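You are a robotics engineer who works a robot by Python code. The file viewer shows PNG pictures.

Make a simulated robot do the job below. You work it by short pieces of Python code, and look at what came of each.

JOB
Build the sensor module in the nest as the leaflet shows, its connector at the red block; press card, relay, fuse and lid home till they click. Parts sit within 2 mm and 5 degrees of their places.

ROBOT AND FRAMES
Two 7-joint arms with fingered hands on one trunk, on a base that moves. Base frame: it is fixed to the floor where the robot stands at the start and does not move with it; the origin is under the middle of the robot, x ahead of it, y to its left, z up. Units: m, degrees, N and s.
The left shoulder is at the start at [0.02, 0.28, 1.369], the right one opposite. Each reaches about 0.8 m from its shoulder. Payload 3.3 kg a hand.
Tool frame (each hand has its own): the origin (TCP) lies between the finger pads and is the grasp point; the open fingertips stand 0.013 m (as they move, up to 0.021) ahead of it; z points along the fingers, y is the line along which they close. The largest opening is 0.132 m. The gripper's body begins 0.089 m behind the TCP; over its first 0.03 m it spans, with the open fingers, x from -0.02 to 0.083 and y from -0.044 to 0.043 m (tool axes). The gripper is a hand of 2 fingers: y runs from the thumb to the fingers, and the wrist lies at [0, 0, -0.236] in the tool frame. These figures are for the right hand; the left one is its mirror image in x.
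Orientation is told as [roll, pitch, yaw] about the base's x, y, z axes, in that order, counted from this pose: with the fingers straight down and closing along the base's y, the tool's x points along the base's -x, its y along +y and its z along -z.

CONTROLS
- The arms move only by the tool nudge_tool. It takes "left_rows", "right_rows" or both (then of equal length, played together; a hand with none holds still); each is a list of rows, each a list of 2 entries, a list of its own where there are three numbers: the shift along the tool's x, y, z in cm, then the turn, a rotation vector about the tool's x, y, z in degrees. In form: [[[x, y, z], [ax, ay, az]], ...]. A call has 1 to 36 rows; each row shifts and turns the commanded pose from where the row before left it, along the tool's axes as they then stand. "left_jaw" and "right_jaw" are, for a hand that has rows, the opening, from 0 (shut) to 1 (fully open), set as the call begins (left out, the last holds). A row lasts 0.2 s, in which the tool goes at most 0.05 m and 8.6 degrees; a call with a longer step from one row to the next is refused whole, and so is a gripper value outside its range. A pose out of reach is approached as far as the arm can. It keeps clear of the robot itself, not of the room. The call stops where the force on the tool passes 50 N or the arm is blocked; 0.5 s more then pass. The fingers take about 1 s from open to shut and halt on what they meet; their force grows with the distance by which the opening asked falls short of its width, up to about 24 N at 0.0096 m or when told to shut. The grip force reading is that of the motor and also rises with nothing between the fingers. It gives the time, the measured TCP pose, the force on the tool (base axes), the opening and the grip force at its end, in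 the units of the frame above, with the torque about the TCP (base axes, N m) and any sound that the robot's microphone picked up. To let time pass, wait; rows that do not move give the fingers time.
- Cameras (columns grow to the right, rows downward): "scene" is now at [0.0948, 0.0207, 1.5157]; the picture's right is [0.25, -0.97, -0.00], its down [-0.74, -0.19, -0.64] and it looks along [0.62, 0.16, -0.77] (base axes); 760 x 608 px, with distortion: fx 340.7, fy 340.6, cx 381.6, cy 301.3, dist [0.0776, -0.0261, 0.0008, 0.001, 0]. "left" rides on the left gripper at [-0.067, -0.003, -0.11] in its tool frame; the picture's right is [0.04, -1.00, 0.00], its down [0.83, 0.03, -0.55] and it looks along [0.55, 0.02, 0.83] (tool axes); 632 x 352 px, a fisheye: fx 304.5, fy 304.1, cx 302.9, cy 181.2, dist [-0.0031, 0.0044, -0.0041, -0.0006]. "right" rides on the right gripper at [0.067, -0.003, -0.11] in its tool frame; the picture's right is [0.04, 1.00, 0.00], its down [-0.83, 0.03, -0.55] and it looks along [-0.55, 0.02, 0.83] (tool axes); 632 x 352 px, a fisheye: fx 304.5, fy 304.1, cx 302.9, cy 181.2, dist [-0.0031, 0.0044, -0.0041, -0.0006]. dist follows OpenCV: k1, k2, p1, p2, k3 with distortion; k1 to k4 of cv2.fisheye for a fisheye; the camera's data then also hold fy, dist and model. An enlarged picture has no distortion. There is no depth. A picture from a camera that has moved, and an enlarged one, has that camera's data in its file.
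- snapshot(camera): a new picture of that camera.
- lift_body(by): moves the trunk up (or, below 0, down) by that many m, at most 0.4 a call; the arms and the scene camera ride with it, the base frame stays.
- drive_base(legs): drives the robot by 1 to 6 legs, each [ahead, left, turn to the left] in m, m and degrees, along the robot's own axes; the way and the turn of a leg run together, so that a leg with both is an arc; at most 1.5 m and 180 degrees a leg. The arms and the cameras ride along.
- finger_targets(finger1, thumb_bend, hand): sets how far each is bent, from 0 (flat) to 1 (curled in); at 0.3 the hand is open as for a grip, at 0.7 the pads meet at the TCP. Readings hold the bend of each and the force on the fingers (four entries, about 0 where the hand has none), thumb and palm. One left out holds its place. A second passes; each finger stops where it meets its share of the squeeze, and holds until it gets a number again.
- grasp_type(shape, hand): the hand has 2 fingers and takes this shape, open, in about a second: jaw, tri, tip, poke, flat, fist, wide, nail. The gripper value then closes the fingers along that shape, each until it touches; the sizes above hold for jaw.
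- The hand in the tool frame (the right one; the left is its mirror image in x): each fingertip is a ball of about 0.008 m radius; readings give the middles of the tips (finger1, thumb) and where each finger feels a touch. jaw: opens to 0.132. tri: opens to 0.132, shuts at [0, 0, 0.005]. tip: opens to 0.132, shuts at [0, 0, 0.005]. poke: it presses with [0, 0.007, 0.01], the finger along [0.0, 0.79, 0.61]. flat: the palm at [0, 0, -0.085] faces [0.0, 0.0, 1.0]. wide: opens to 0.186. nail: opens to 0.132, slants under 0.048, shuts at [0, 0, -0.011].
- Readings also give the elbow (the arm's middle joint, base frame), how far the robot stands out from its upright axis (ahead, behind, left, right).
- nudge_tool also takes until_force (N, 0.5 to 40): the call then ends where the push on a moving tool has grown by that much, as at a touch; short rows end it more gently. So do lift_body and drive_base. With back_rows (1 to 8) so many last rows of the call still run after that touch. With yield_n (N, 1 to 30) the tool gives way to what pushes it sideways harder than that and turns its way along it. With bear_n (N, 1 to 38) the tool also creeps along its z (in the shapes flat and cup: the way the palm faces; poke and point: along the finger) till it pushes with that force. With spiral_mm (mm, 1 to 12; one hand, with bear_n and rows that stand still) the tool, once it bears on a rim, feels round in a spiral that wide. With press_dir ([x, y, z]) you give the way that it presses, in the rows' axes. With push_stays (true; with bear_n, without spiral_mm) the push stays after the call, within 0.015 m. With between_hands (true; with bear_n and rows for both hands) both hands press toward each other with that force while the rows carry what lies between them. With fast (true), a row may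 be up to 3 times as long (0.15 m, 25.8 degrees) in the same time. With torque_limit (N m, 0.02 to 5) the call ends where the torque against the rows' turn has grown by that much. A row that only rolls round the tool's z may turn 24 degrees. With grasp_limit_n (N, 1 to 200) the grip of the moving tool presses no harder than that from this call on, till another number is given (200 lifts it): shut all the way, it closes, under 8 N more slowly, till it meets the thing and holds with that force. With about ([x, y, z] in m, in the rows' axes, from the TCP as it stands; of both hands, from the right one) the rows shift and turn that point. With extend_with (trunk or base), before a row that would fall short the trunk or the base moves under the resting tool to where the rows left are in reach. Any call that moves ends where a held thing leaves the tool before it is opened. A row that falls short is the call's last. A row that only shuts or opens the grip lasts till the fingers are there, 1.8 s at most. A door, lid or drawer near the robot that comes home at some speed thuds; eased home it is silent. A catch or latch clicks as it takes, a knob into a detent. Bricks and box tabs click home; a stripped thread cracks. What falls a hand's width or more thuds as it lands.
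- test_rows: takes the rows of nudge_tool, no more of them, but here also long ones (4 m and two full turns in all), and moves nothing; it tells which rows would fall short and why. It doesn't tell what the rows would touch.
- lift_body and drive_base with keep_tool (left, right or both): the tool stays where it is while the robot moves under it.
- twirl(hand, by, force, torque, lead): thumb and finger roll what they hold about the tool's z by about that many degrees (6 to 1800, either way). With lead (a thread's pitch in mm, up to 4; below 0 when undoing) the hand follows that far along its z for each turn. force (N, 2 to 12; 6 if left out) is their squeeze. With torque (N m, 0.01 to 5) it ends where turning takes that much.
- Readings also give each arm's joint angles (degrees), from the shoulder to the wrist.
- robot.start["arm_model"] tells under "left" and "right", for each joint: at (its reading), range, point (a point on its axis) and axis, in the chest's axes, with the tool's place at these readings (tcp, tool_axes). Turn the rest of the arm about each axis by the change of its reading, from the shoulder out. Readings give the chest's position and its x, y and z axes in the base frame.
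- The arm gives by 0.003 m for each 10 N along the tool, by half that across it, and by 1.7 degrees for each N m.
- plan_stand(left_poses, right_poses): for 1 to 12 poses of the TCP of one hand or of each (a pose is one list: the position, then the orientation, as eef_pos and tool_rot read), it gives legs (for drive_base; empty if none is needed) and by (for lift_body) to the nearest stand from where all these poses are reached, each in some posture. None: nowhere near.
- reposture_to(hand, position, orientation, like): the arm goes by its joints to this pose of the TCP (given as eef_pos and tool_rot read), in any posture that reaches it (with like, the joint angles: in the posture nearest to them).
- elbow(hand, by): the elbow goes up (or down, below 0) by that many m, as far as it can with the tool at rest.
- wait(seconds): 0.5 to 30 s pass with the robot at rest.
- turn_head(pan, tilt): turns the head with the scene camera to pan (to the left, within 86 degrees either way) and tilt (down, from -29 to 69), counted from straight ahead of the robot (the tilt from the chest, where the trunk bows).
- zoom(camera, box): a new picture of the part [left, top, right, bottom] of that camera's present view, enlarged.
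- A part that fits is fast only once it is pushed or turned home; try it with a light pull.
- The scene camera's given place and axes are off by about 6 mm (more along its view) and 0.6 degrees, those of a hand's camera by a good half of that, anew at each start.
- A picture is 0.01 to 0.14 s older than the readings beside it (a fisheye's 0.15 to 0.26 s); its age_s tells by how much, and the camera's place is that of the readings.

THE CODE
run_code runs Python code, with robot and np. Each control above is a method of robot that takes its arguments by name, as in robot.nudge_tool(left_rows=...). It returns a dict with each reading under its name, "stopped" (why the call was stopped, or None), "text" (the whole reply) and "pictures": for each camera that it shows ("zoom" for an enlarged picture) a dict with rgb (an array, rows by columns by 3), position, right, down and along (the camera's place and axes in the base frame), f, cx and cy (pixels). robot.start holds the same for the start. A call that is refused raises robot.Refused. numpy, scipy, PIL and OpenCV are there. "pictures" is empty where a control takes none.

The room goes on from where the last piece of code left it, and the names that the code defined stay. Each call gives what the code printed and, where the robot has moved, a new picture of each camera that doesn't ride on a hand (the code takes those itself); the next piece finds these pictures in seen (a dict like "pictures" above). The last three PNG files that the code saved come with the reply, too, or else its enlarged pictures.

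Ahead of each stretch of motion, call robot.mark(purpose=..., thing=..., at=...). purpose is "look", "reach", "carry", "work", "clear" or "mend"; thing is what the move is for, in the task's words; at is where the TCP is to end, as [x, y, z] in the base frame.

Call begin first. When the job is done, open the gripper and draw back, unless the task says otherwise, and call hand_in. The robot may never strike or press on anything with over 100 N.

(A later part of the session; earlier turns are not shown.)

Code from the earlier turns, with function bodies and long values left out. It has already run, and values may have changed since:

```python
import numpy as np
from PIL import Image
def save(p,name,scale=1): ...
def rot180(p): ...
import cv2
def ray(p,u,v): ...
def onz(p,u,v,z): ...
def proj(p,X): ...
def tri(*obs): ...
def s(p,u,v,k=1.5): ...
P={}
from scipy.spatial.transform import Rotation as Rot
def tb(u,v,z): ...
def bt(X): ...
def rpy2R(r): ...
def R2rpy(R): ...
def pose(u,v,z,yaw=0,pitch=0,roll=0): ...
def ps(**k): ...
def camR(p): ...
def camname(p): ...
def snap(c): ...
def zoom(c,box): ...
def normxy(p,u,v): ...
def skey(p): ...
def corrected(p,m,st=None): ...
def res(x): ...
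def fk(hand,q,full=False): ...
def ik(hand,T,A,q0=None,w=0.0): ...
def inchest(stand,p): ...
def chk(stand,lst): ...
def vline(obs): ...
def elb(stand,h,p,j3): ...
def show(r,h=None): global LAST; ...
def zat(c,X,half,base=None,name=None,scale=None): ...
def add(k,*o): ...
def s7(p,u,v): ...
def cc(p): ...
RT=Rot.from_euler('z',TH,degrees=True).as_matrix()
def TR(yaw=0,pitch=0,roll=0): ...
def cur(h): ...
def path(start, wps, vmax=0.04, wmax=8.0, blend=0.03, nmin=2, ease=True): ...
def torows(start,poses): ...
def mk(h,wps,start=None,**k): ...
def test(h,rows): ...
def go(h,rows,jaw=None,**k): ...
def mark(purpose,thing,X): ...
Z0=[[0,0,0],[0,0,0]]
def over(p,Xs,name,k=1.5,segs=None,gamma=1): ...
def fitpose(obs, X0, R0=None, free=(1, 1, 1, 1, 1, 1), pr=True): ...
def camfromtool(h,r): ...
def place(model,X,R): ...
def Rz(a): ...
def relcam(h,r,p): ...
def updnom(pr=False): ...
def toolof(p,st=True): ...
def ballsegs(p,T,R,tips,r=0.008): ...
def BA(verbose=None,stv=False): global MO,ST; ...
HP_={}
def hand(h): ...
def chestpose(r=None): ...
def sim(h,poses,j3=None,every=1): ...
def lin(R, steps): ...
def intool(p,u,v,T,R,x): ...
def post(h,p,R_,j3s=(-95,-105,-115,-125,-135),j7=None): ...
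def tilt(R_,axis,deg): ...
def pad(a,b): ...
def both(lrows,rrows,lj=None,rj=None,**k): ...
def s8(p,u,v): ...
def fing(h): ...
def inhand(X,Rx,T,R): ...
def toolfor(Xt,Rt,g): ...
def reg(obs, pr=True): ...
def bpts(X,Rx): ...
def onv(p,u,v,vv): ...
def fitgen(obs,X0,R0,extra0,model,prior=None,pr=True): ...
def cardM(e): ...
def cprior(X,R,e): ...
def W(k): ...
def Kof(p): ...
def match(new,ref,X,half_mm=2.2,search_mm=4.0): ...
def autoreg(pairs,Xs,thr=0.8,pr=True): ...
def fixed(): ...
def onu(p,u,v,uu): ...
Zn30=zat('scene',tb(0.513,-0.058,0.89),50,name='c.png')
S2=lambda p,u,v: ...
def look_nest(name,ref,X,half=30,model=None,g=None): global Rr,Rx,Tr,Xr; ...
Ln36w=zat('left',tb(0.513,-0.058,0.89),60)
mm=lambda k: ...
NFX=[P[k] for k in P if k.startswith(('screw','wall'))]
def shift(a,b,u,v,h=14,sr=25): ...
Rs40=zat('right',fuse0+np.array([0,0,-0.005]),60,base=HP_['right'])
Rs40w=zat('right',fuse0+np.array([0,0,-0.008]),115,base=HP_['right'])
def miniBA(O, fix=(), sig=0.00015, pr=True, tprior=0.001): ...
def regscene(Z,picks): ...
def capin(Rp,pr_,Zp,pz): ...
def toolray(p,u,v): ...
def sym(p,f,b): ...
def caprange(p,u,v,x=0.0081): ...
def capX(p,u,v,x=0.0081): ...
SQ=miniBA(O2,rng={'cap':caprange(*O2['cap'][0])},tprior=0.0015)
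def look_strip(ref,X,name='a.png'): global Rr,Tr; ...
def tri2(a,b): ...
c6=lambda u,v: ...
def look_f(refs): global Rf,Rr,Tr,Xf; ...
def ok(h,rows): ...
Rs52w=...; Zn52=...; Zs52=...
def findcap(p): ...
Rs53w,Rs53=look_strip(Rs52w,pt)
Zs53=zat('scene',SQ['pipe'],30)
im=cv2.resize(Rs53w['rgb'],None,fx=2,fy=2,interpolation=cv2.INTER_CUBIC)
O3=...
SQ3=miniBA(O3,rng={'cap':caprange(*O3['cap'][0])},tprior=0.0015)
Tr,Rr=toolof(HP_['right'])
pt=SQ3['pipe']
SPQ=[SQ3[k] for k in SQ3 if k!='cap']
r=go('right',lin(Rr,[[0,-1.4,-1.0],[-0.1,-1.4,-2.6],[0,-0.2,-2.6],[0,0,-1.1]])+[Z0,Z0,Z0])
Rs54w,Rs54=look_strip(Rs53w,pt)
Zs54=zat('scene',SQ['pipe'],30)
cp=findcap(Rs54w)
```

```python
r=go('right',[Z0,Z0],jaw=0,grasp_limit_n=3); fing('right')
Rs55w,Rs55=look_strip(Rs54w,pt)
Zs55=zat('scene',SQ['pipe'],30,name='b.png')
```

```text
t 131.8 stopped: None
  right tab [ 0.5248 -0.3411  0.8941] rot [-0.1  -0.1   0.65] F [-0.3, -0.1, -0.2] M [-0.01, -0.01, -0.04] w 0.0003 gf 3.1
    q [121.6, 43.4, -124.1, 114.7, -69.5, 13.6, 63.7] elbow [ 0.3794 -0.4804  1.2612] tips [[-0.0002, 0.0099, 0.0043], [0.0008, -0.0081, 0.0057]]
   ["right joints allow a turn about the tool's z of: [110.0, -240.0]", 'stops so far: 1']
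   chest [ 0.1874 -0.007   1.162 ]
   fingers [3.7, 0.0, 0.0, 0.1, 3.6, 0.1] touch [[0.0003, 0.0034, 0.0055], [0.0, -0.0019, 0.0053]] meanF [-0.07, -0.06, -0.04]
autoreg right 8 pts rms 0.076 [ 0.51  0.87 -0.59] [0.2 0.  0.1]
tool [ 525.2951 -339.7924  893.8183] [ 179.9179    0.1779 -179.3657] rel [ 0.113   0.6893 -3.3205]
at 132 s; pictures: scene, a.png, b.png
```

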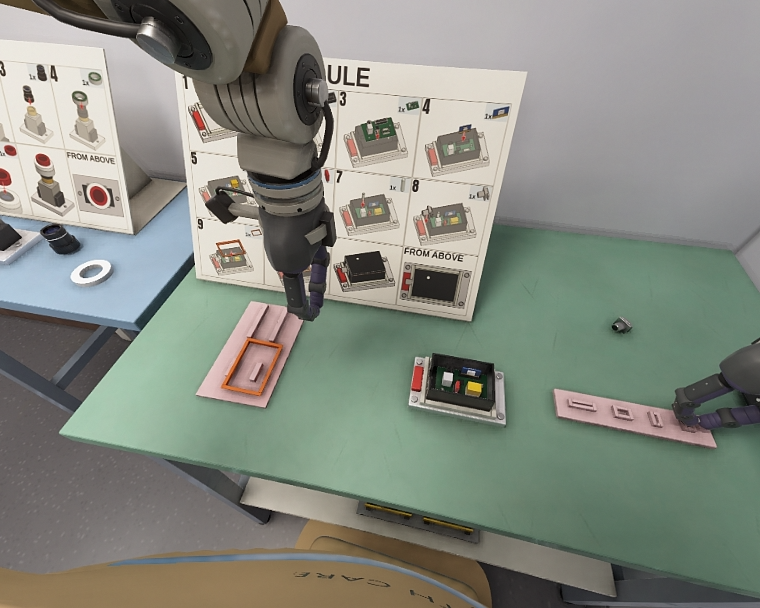

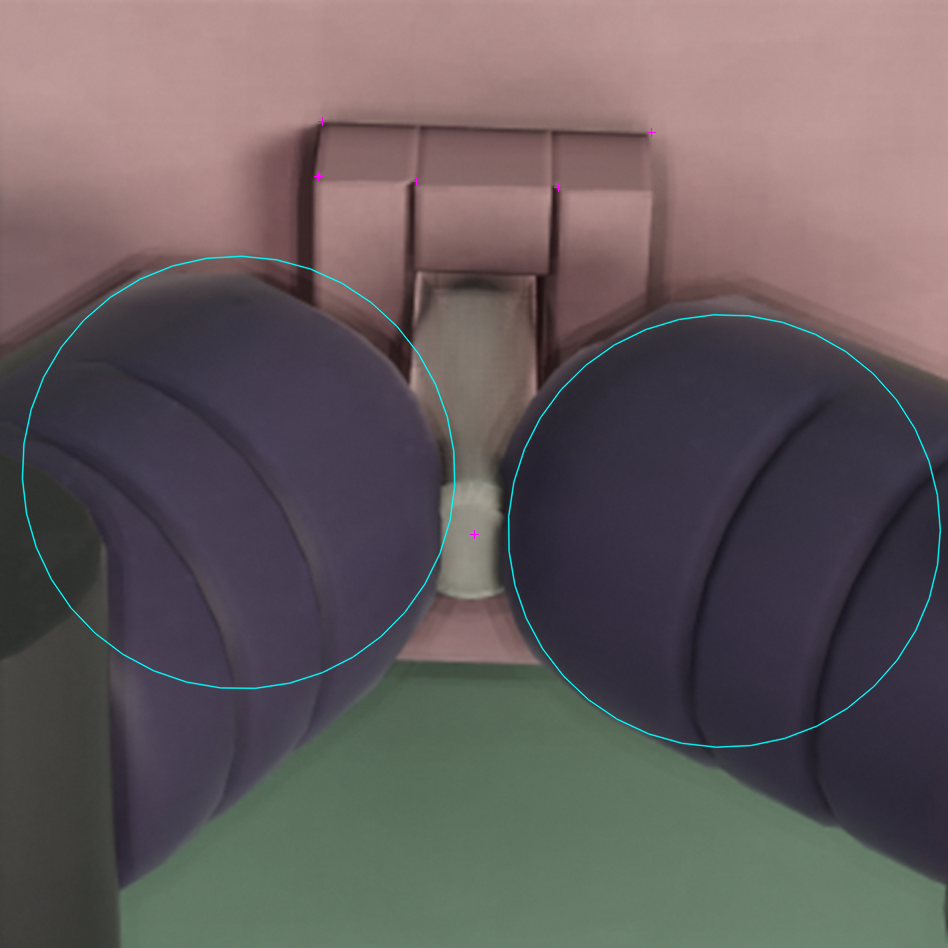

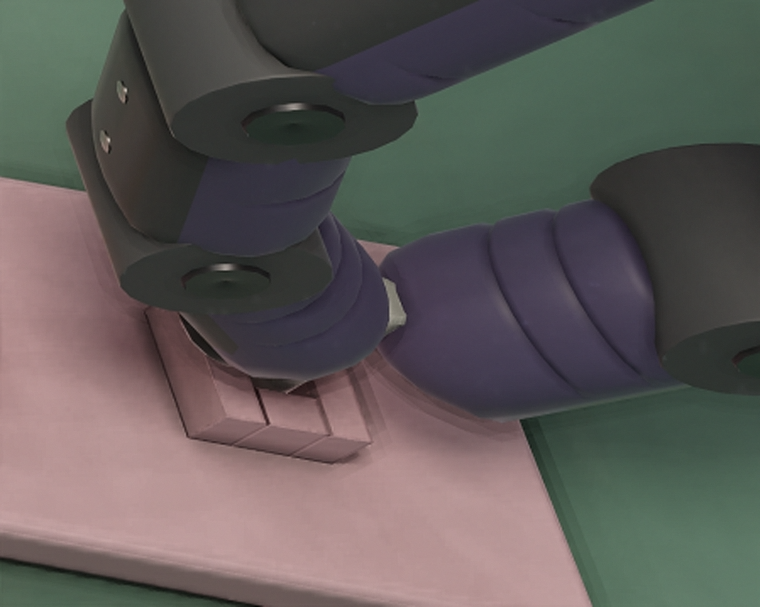

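```python
gp=inhand(pt-[0,0,0.022],RT,Tr,Rr); print(gp[0]*1000)
PIPE=[[[2.5*np.cos(a),2.5*np.sin(a),z] for a in np.linspace(0,2*np.pi,25)] for z in (0.7,21.3)]
autoreg((Zn52,Zn30),NFX+[P['n FL'],P['n BL'],P['n BR'],P['n FR']])
ring=onz(cc(Zn52),304,201,0.8918); print('ring',bt(ring)*1000, bt(W('ring'))*1000)
ring=tb(0.5277,-0.0445,0.8918)
Rh=tilt(TR(0.5),[1,0,0],-5.5)
Th=ring+[0,0,0.006]-Rh@gp[0]; print(bt(Th)*1000)
wps=[(Tr+[0,0,0.022],Rr),(tb(0.525,-0.305,0.944),Rr),(Th+[0,0,0.021],Rh),(Th,Rh)]
rows=mk('right',wps,start=(Tr,Rr),vmax=0.030,blend=[0.012,0.018,0.011])
if ok('right',rows):
    mark('carry','light pipe',Th-[0,0,0.009])
    r=go('right',rows); r=robot.wait(seconds=0.5); show(r,'right'); fing('right')
    hand('right')
    Rn56w=zat('right',tb(0.515,-0.05,0.89),115,base=HP_['right']); over(Rn56w,NFX,'a.png',k=2,gamma=0.8)
    Rn56f=zat('right',ring+[0,0,0.008],22,base=HP_['right']); over(Rn56f,[],'b.png',gamma=0.6)
    Ln56=zat('left',ring+[0,0,0.006],20); over(Ln56,[],'c.png',gamma=0.6)
```

```text
[-0.0421  0.6517 25.3217]
autoreg scene 5 pts rms 0.175 [-0.1  -0.09 -0.5 ] [ 1.1  0.1 -1.5]
ring [527.5835 -44.3381 891.8   ] [526.9046 -44.1442 891.8232]
[527.6636 -42.7221 923.0676]
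17 rows: every row is in reach
t 135.7 stopped: None
  right tab [ 0.5271 -0.0452  0.9222] rot [-5.5   0.    0.45] F [0.1, -0.1, 0.8] M [0.0, 0.0, -0.02] w 0.0002 gf 3.3
    q [120.5, -14.4, -112.3, 84.7, -68.9, 30.3, 94.3] elbow [ 0.4402 -0.2027  1.2848] tips [[0.0006, 0.0091, 0.0054], [0.0008, -0.0081, 0.0057]]
   ["right joints allow a turn about the tool's z of: [80.0, 0.0]", 'stops so far: 1']
   chest [ 0.1894 -0.0052  1.1633]
t 136.2 stopped: None
  right tab [ 0.5278 -0.0437  0.9233] rot [-5.5   0.    0.45] F [0.1, 1.0, 0.5] M [0.0, 0.01, -0.01] w 0.0002 gf 2.8
    q [120.4, -14.4, -112.4, 84.6, -68.9, 30.3, 94.1] elbow [ 0.4431 -0.2015  1.2855] tips [[0.0006, 0.0091, 0.0054], [0.0008, -0.0081, 0.0057]]
   ['stops so far: 1']
   chest [ 0.1894 -0.0052  1.1633]
   fingers [3.7, 0.1, 0.1, 0.0, 3.7, 0.1] touch [[-0.0007, 0.0027, 0.0064], [-0.0003, -0.0027, 0.0052]] meanF [-0.09, -0.42, -0.09]
at 136 s; pictures: scene, a.png, b.png, c.png
```

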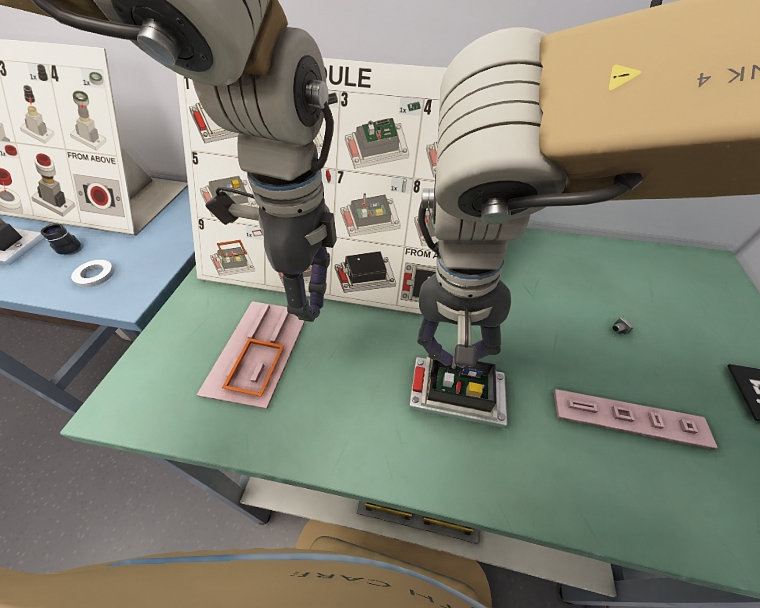

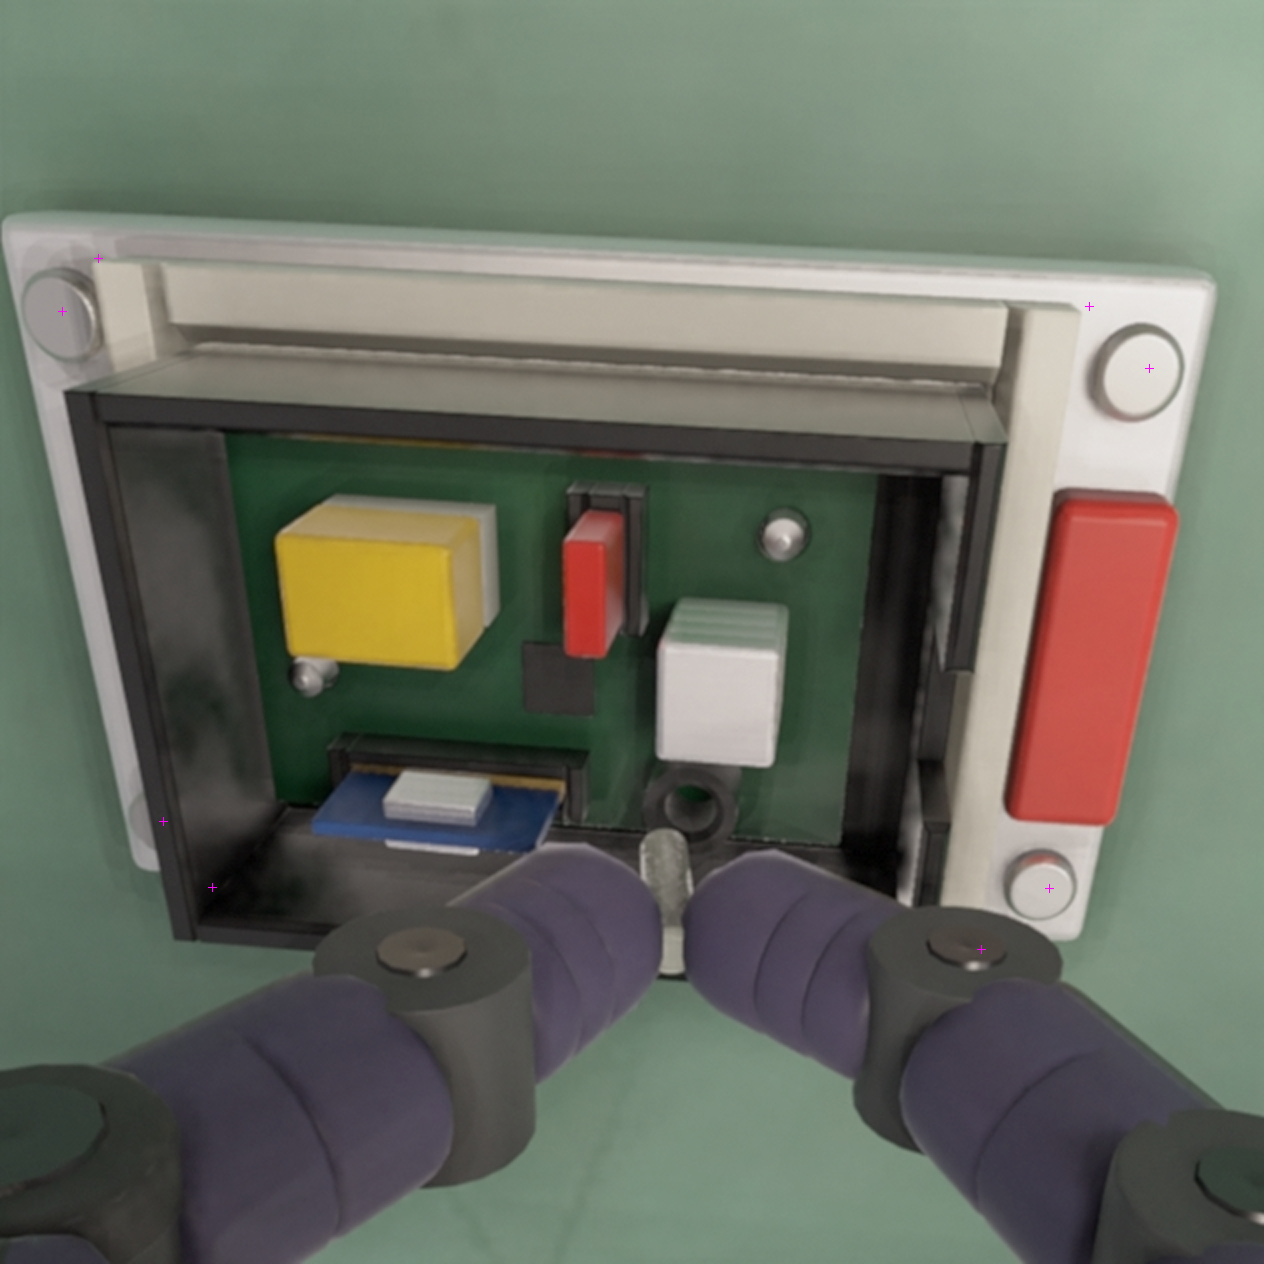

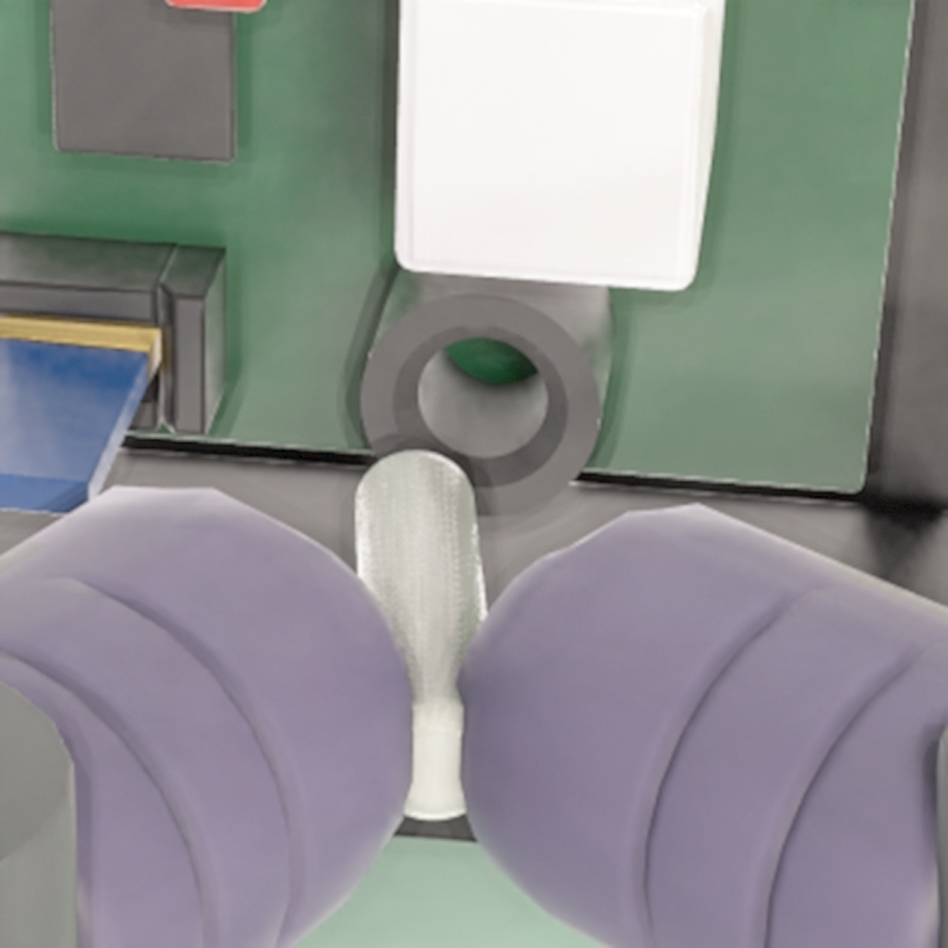

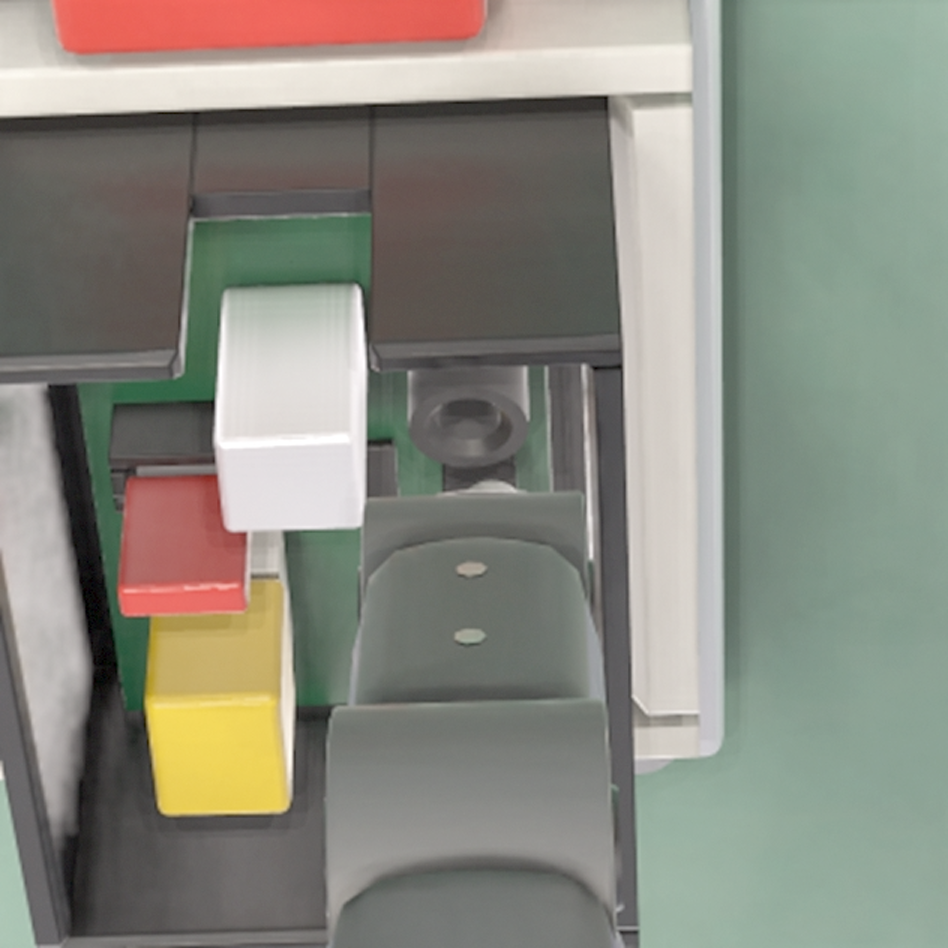

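```python
reg([('screwFR',*S2(Rn56w,56,316)),('screwFL',*S2(Rn56w,1139,373)),('screwBL',*S2(Rn56w,1040,890)),('wallFR',*S2(Rn56w,93,263)),('wallFL',*S2(Rn56w,1081,311))])
Tr,Rr=toolof(HP_['right']); print('tool',bt(Tr)*1000, Rot.from_matrix(RT.T@Rr).as_euler('xyz',degrees=True))
ring=onz(cc(Rn56f),*s(Rn56f,481,405)[1:],0.8918); print('ring',bt(ring)*1000)
Ln56w=zat('left',tb(0.513,-0.058,0.89),60); autoreg((Ln56w,Ln36w),NFX)
print('ring left',onv(*s(Ln56,468,428),bt(ring)[1]))
Xp=Tr+Rr@gp[0]; Rp=Rr@gp[1]; print('model bottom',bt(Xp)*1000)
over(Rn56f,[ring],'a.png',gamma=0.6,segs=place(PIPE,Xp,Rp))
im=(255*(Ln56['rgb']/255.)**0.55).astype(np.uint8)[240:360,255:375]
Image.fromarray(cv2.resize(im,None,fx=8,fy=8,interpolation=cv2.INTER_CUBIC)).save('b.png')
Zn56=zat('scene',ring+[0,0,0.008],18); over(Zn56,[ring],'c.png',gamma=0.6,segs=place(PIPE,Xp,Rp))
```

```text
reg right [-0.5   0.71  0.25] [0.5 0.2 0.3] res [0.11 0.03 0.15 0.08 0.16]
tool [528.6761 -43.3952 923.1662] [-174.5092    0.0839 -179.6265]
ring [527.6419 -44.2953 891.8   ]
autoreg left 5 pts rms 0.069 [ 0.07 -0.29 -0.27] [ 0.4  0.1 -0.5]
ring left [527.26 -44.3  893.71]
model bottom [528.7667 -45.1689 897.8985]
at 136 s; pictures: a.png, b.png, c.png
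```

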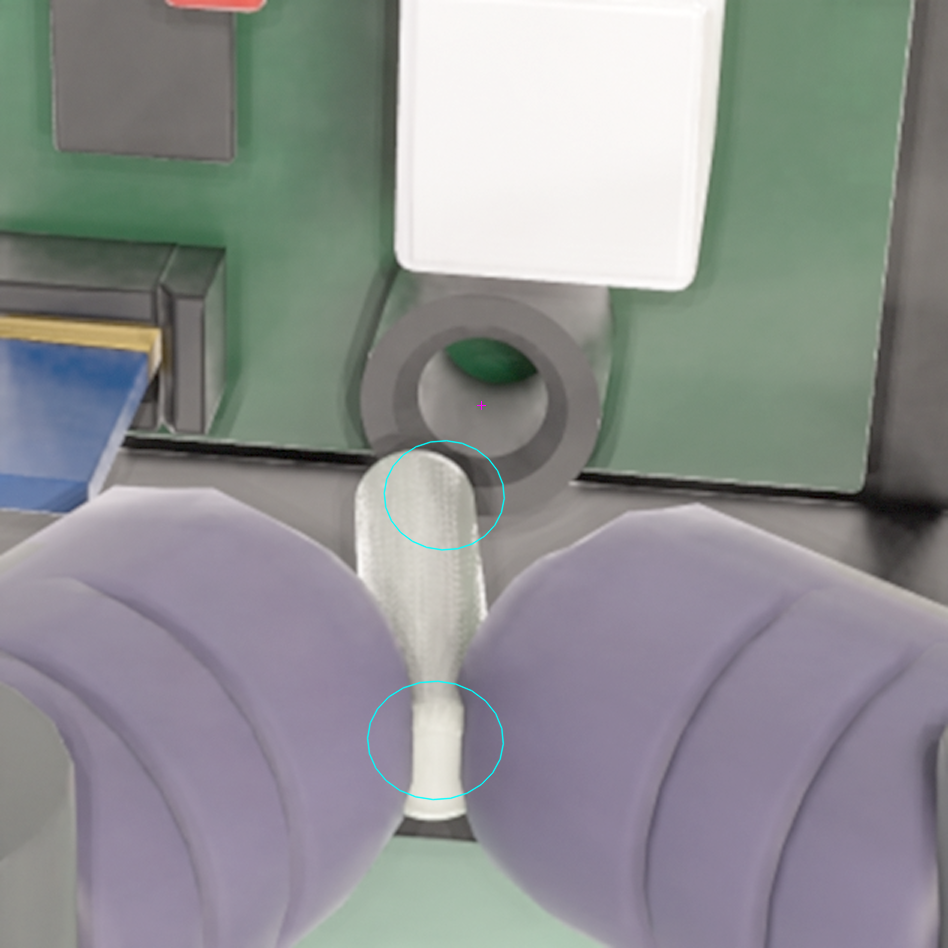

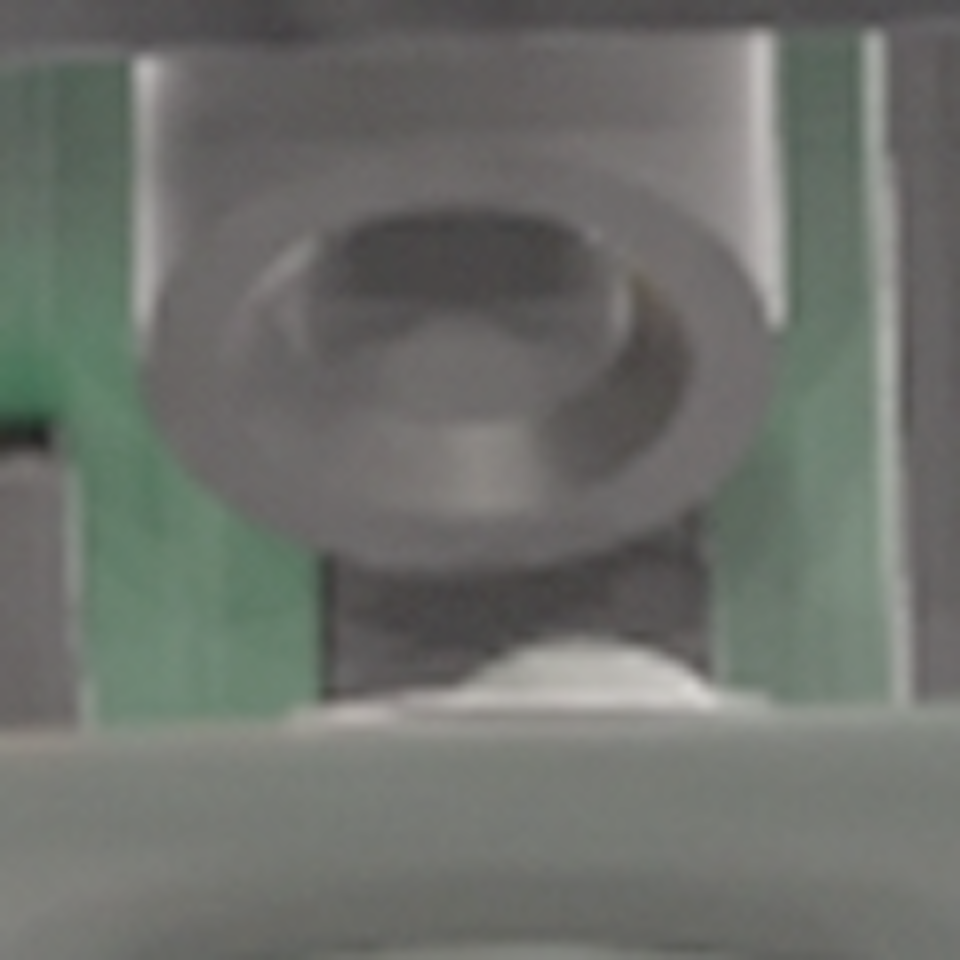

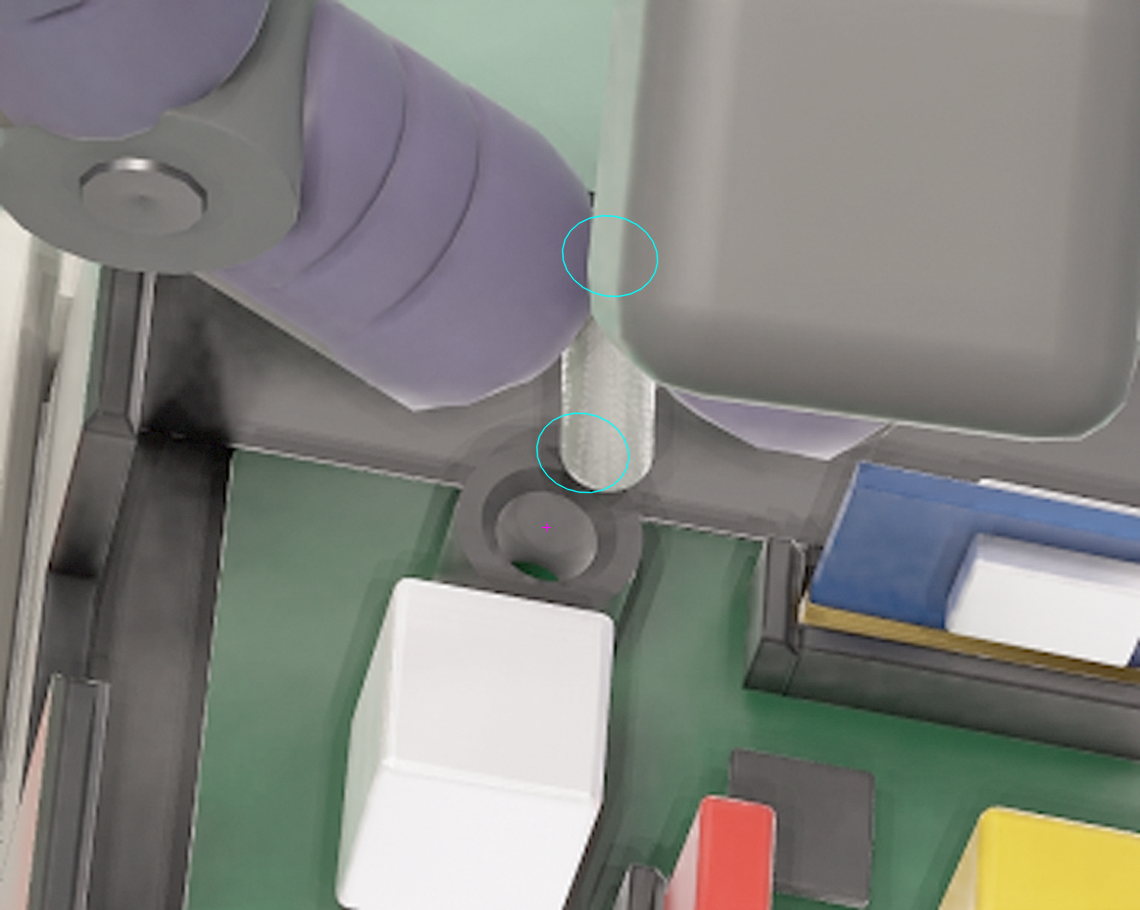

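```python
Xp=tb(0.5295,-0.04645,0.8982); top=Tr+Rr@np.array([-0.0008,0.0007,0.0033])
zax=(top-Xp)/np.linalg.norm(top-Xp); Rp=Rot.align_vectors([zax],[[0,0,1]])[0].as_matrix()@RT
print(Rot.from_matrix(RT.T@Rp).as_euler('xyz',degrees=True))
gp=inhand(Xp,Rp,Tr,Rr); print(gp[0]*1000)
Rh=tilt(TR(0.4),[1,0,0],-3.5); Th=ring+RT@np.array([0,-0.0001,0.0015])-Rh@gp[0]; print(bt(Th)*1000)
rows=mk('right',[(Th+[0,0,0.002],Rh),(Th,Rh)],start=(Tr,Rr),vmax=0.003,wmax=2,blend=0.002)
r=go('right',rows+[Z0]); r=robot.wait(seconds=0.5); show(r,'right'); fing('right')
def look_p(ref):
    global Tr,Rr,Xp,Rp
    hand('right')
    w=zat('right',tb(0.515,-0.05,0.89),115,base=HP_['right'])
    autoreg((w,ref),NFX+[P['n FR'],P['n FL'],P['n BR'],P['n pin1'],P['n pin2'],W('blk BL'),W('blk BR')]); Tr,Rr=toolof(HP_['right']); print('tool',bt(Tr)*1000, Rot.from_matrix(RT.T@Rr).as_euler('xyz',degrees=True))
    Xp=Tr+Rr@gp[0]; Rp=Rr@gp[1]; print('bottom',bt(Xp)*1000)
    f=zat('right',ring+[0,0,0.008],22,base=HP_['right']); over(f,[ring],'a.png',gamma=0.6,segs=place(PIPE,Xp,Rp))
    L=zat('left',ring+[0,0,0.006],20); over(L,[],'b.png',gamma=0.6)
    Z=zat('scene',ring+[0,0,0.008],18); over(Z,[ring],'c.png',gamma=0.6,segs=place(PIPE,Xp,Rp))
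    return w,f,L,Z
Rn57w,Rn57f,Ln57,Zn57=look_p(Rn56w)
```

```text
[-9.0451 -0.0562  0.0044]
[-0.7674 -0.657  25.1456]
[526.8699 -42.2098 918.3589]
t 138.0 stopped: None
  right tab [ 0.5258 -0.0447  0.9188] rot [-3.8   0.3   0.45] F [0.2, -0.8, -0.5] M [0.0, -0.05, 0.0] w 0.0002 gf 3.5
    q [119.3, -12.5, -111.7, 86.4, -67.9, 28.7, 94.7] elbow [ 0.4462 -0.213   1.2803] tips [[0.0006, 0.0091, 0.0054], [0.0, -0.0092, 0.0062]]
   ["right joints allow a turn about the tool's z of: [80.0, -50.0]", 'stops so far: 1']
   chest [ 0.1894 -0.0053  1.1633]
t 138.5 stopped: None
  right tab [ 0.5257 -0.0446  0.9187] rot [-3.8   0.3   0.45] F [0.2, -0.1, -0.8] M [0.04, 0.03, 0.0] w 0.0002 gf 3.6
    q [119.3, -12.5, -111.7, 86.4, -67.9, 28.8, 94.7] elbow [ 0.4462 -0.213   1.2803] tips [[0.0006, 0.0091, 0.0054], [0.0, -0.0092, 0.0062]]
   ['stops so far: 1']
   chest [ 0.1894 -0.0053  1.1633]
   fingers [3.8, 0.1, 0.0, 0.0, 3.8, 0.0] touch [[-0.0012, 0.0035, 0.0061], [-0.0012, -0.0023, 0.0055]] meanF [0.07, 0.03, -0.41]
autoreg right 10 pts rms 0.118 [0.21 0.61 1.8 ] [-0.2  0.  -0.6]
tool [527.017  -43.4183 918.7513] [-176.0248   -0.3497 -179.7044]
bottom [527.6439 -45.8137 893.7075]
at 139 s; pictures: scene, a.png, b.png, c.png
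```

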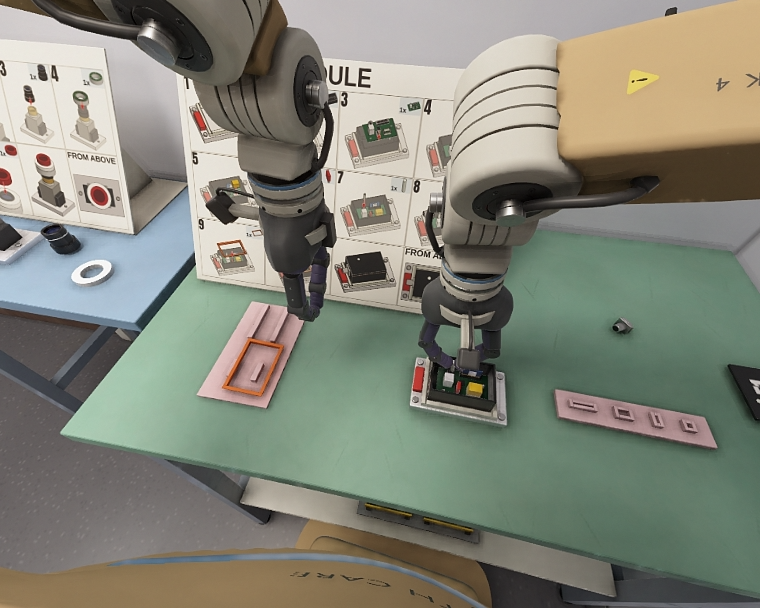

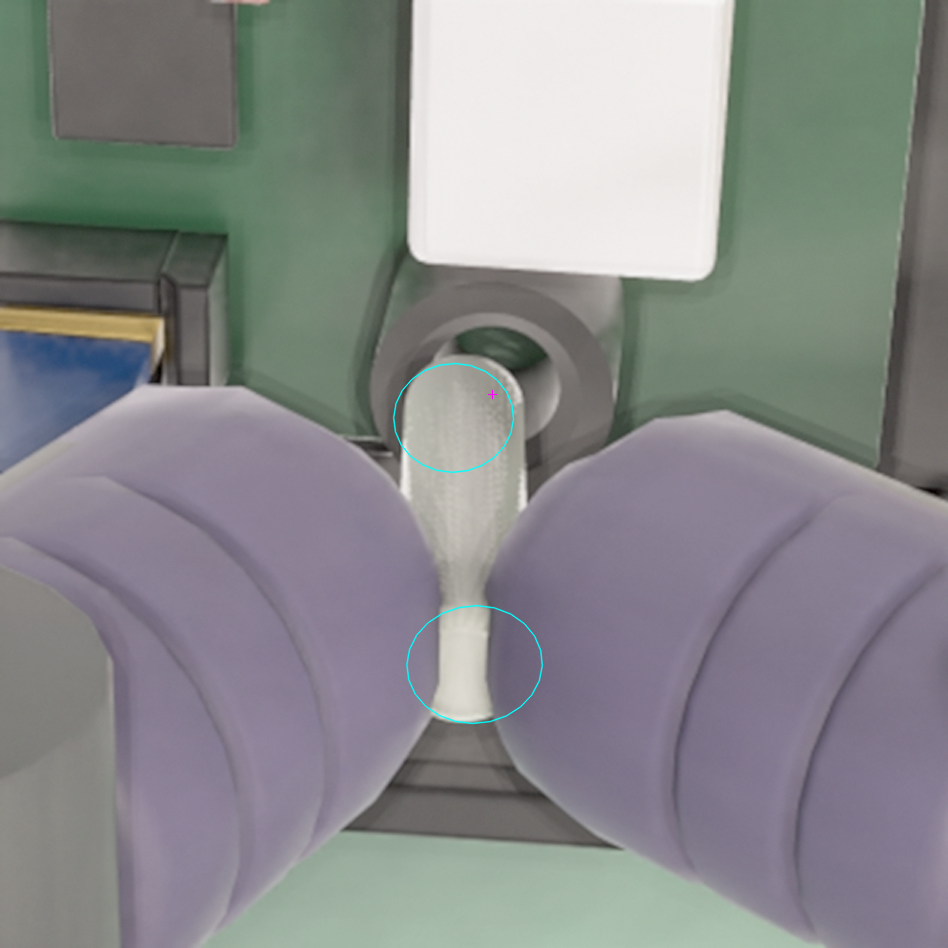

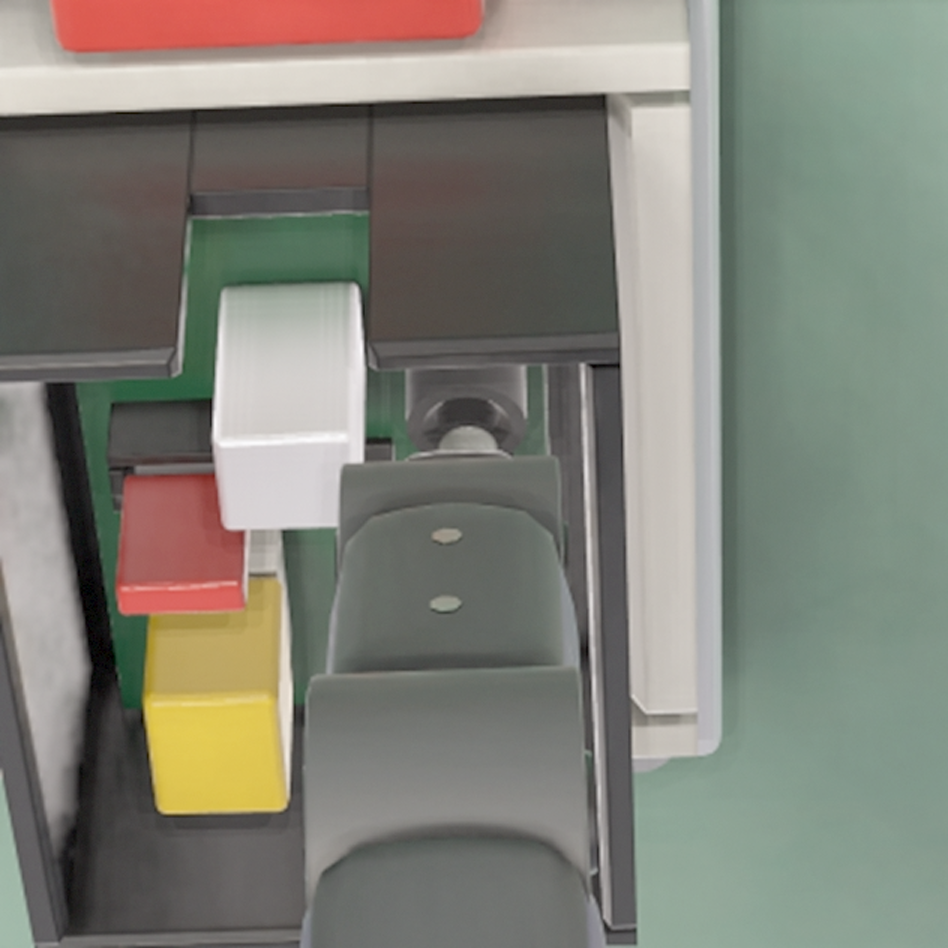

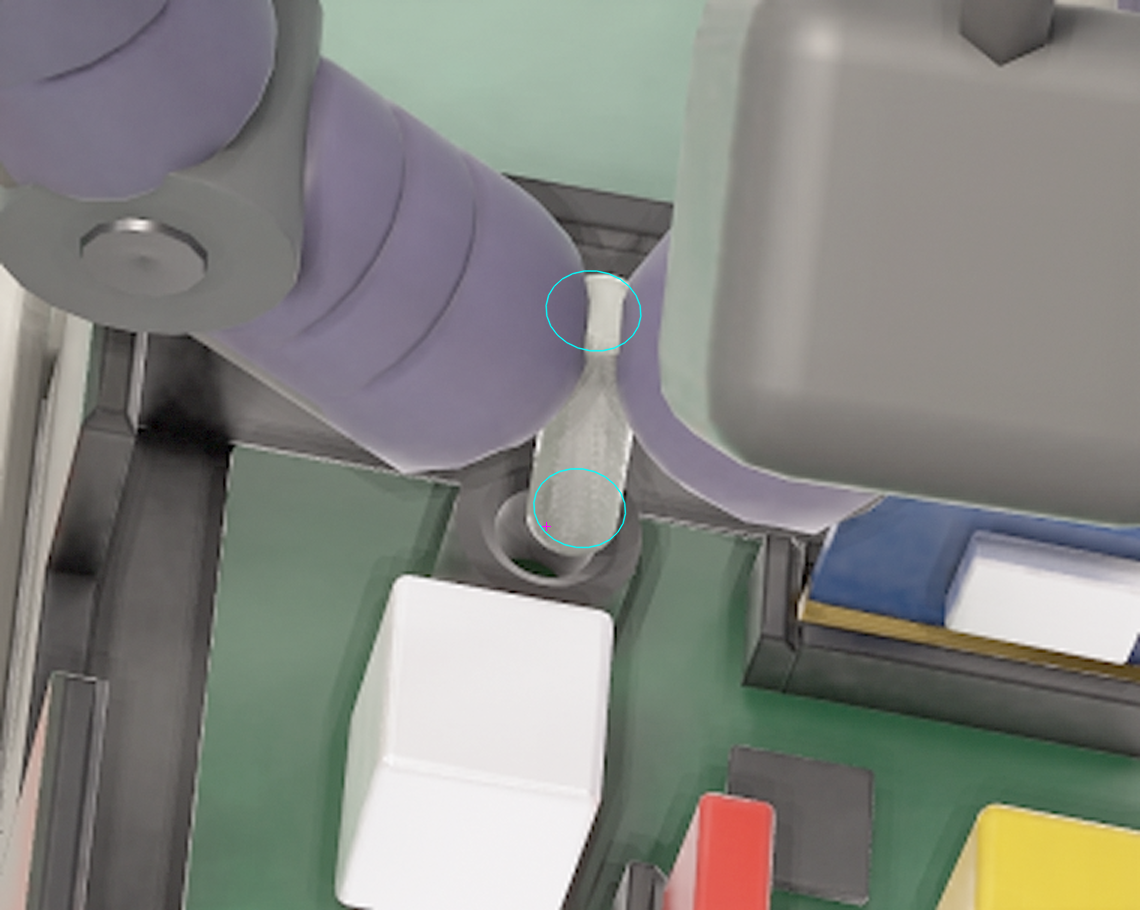

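```python
gp=inhand(tb(0.5277,-0.04545,0.8933),tilt(RT,[1,0,0],-5.3),Tr,Rr)
r=go('right',lin(Rr,[[0,0.9,-0.3],[0,0.2,-1.1],[0,0,-1.3],[0,0,-1.3]])+[Z0],until_force=2.5); r=robot.wait(seconds=0.5); show(r,'right'); fing('right')
Rn58w,Rn58f,Ln58,Zn58=look_p(Rn57w)
```

```text
t 139.7 stopped: None
  right tab [ 0.5265 -0.0431  0.9143] rot [-3.8   0.3   0.45] F [0.0, 0.2, -0.6] M [-0.01, -0.01, 0.02] w 0.0002 gf 3.3
    q [118.8, -12.8, -111.9, 86.1, -67.7, 28.4, 94.8] elbow [ 0.4467 -0.2144  1.279 ] tips [[0.0006, 0.0091, 0.0054], [0.0, -0.0092, 0.0062]]
   ["right joints allow a turn about the tool's z of: [80.0, -40.0]", 'stops so far: 1']
   chest [ 0.1895 -0.0054  1.1633]
t 140.2 stopped: None
  right tab [ 0.5264 -0.043   0.9144] rot [-3.8   0.3   0.45] F [0.3, 0.1, 1.1] M [-0.02, 0.01, 0.02] w 0.0002 gf 2.6
    q [118.8, -12.8, -111.9, 86.2, -67.7, 28.4, 94.8] elbow [ 0.4467 -0.2144  1.279 ] tips [[0.0006, 0.0091, 0.0054], [0.0, -0.0092, 0.0062]]
   ['stops so far: 1']
   chest [ 0.1894 -0.0053  1.1633]
   fingers [3.8, 0.1, 0.0, 0.0, 3.8, 0.1] touch [[-0.0013, 0.0029, 0.0062], [-0.0016, -0.0026, 0.0056]] meanF [-0.11, 0.29, -0.1]
autoreg right 11 pts rms 0.11 [ 0.52 -0.51  0.31] [-0.3  0.  -0.3]
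tool [526.8446 -42.453  915.4212] [-176.0958   -0.3747 -179.6509]
bottom [527.5182 -44.4526 889.9671]
at 140 s; pictures: scene, a.png, b.png, c.png
```

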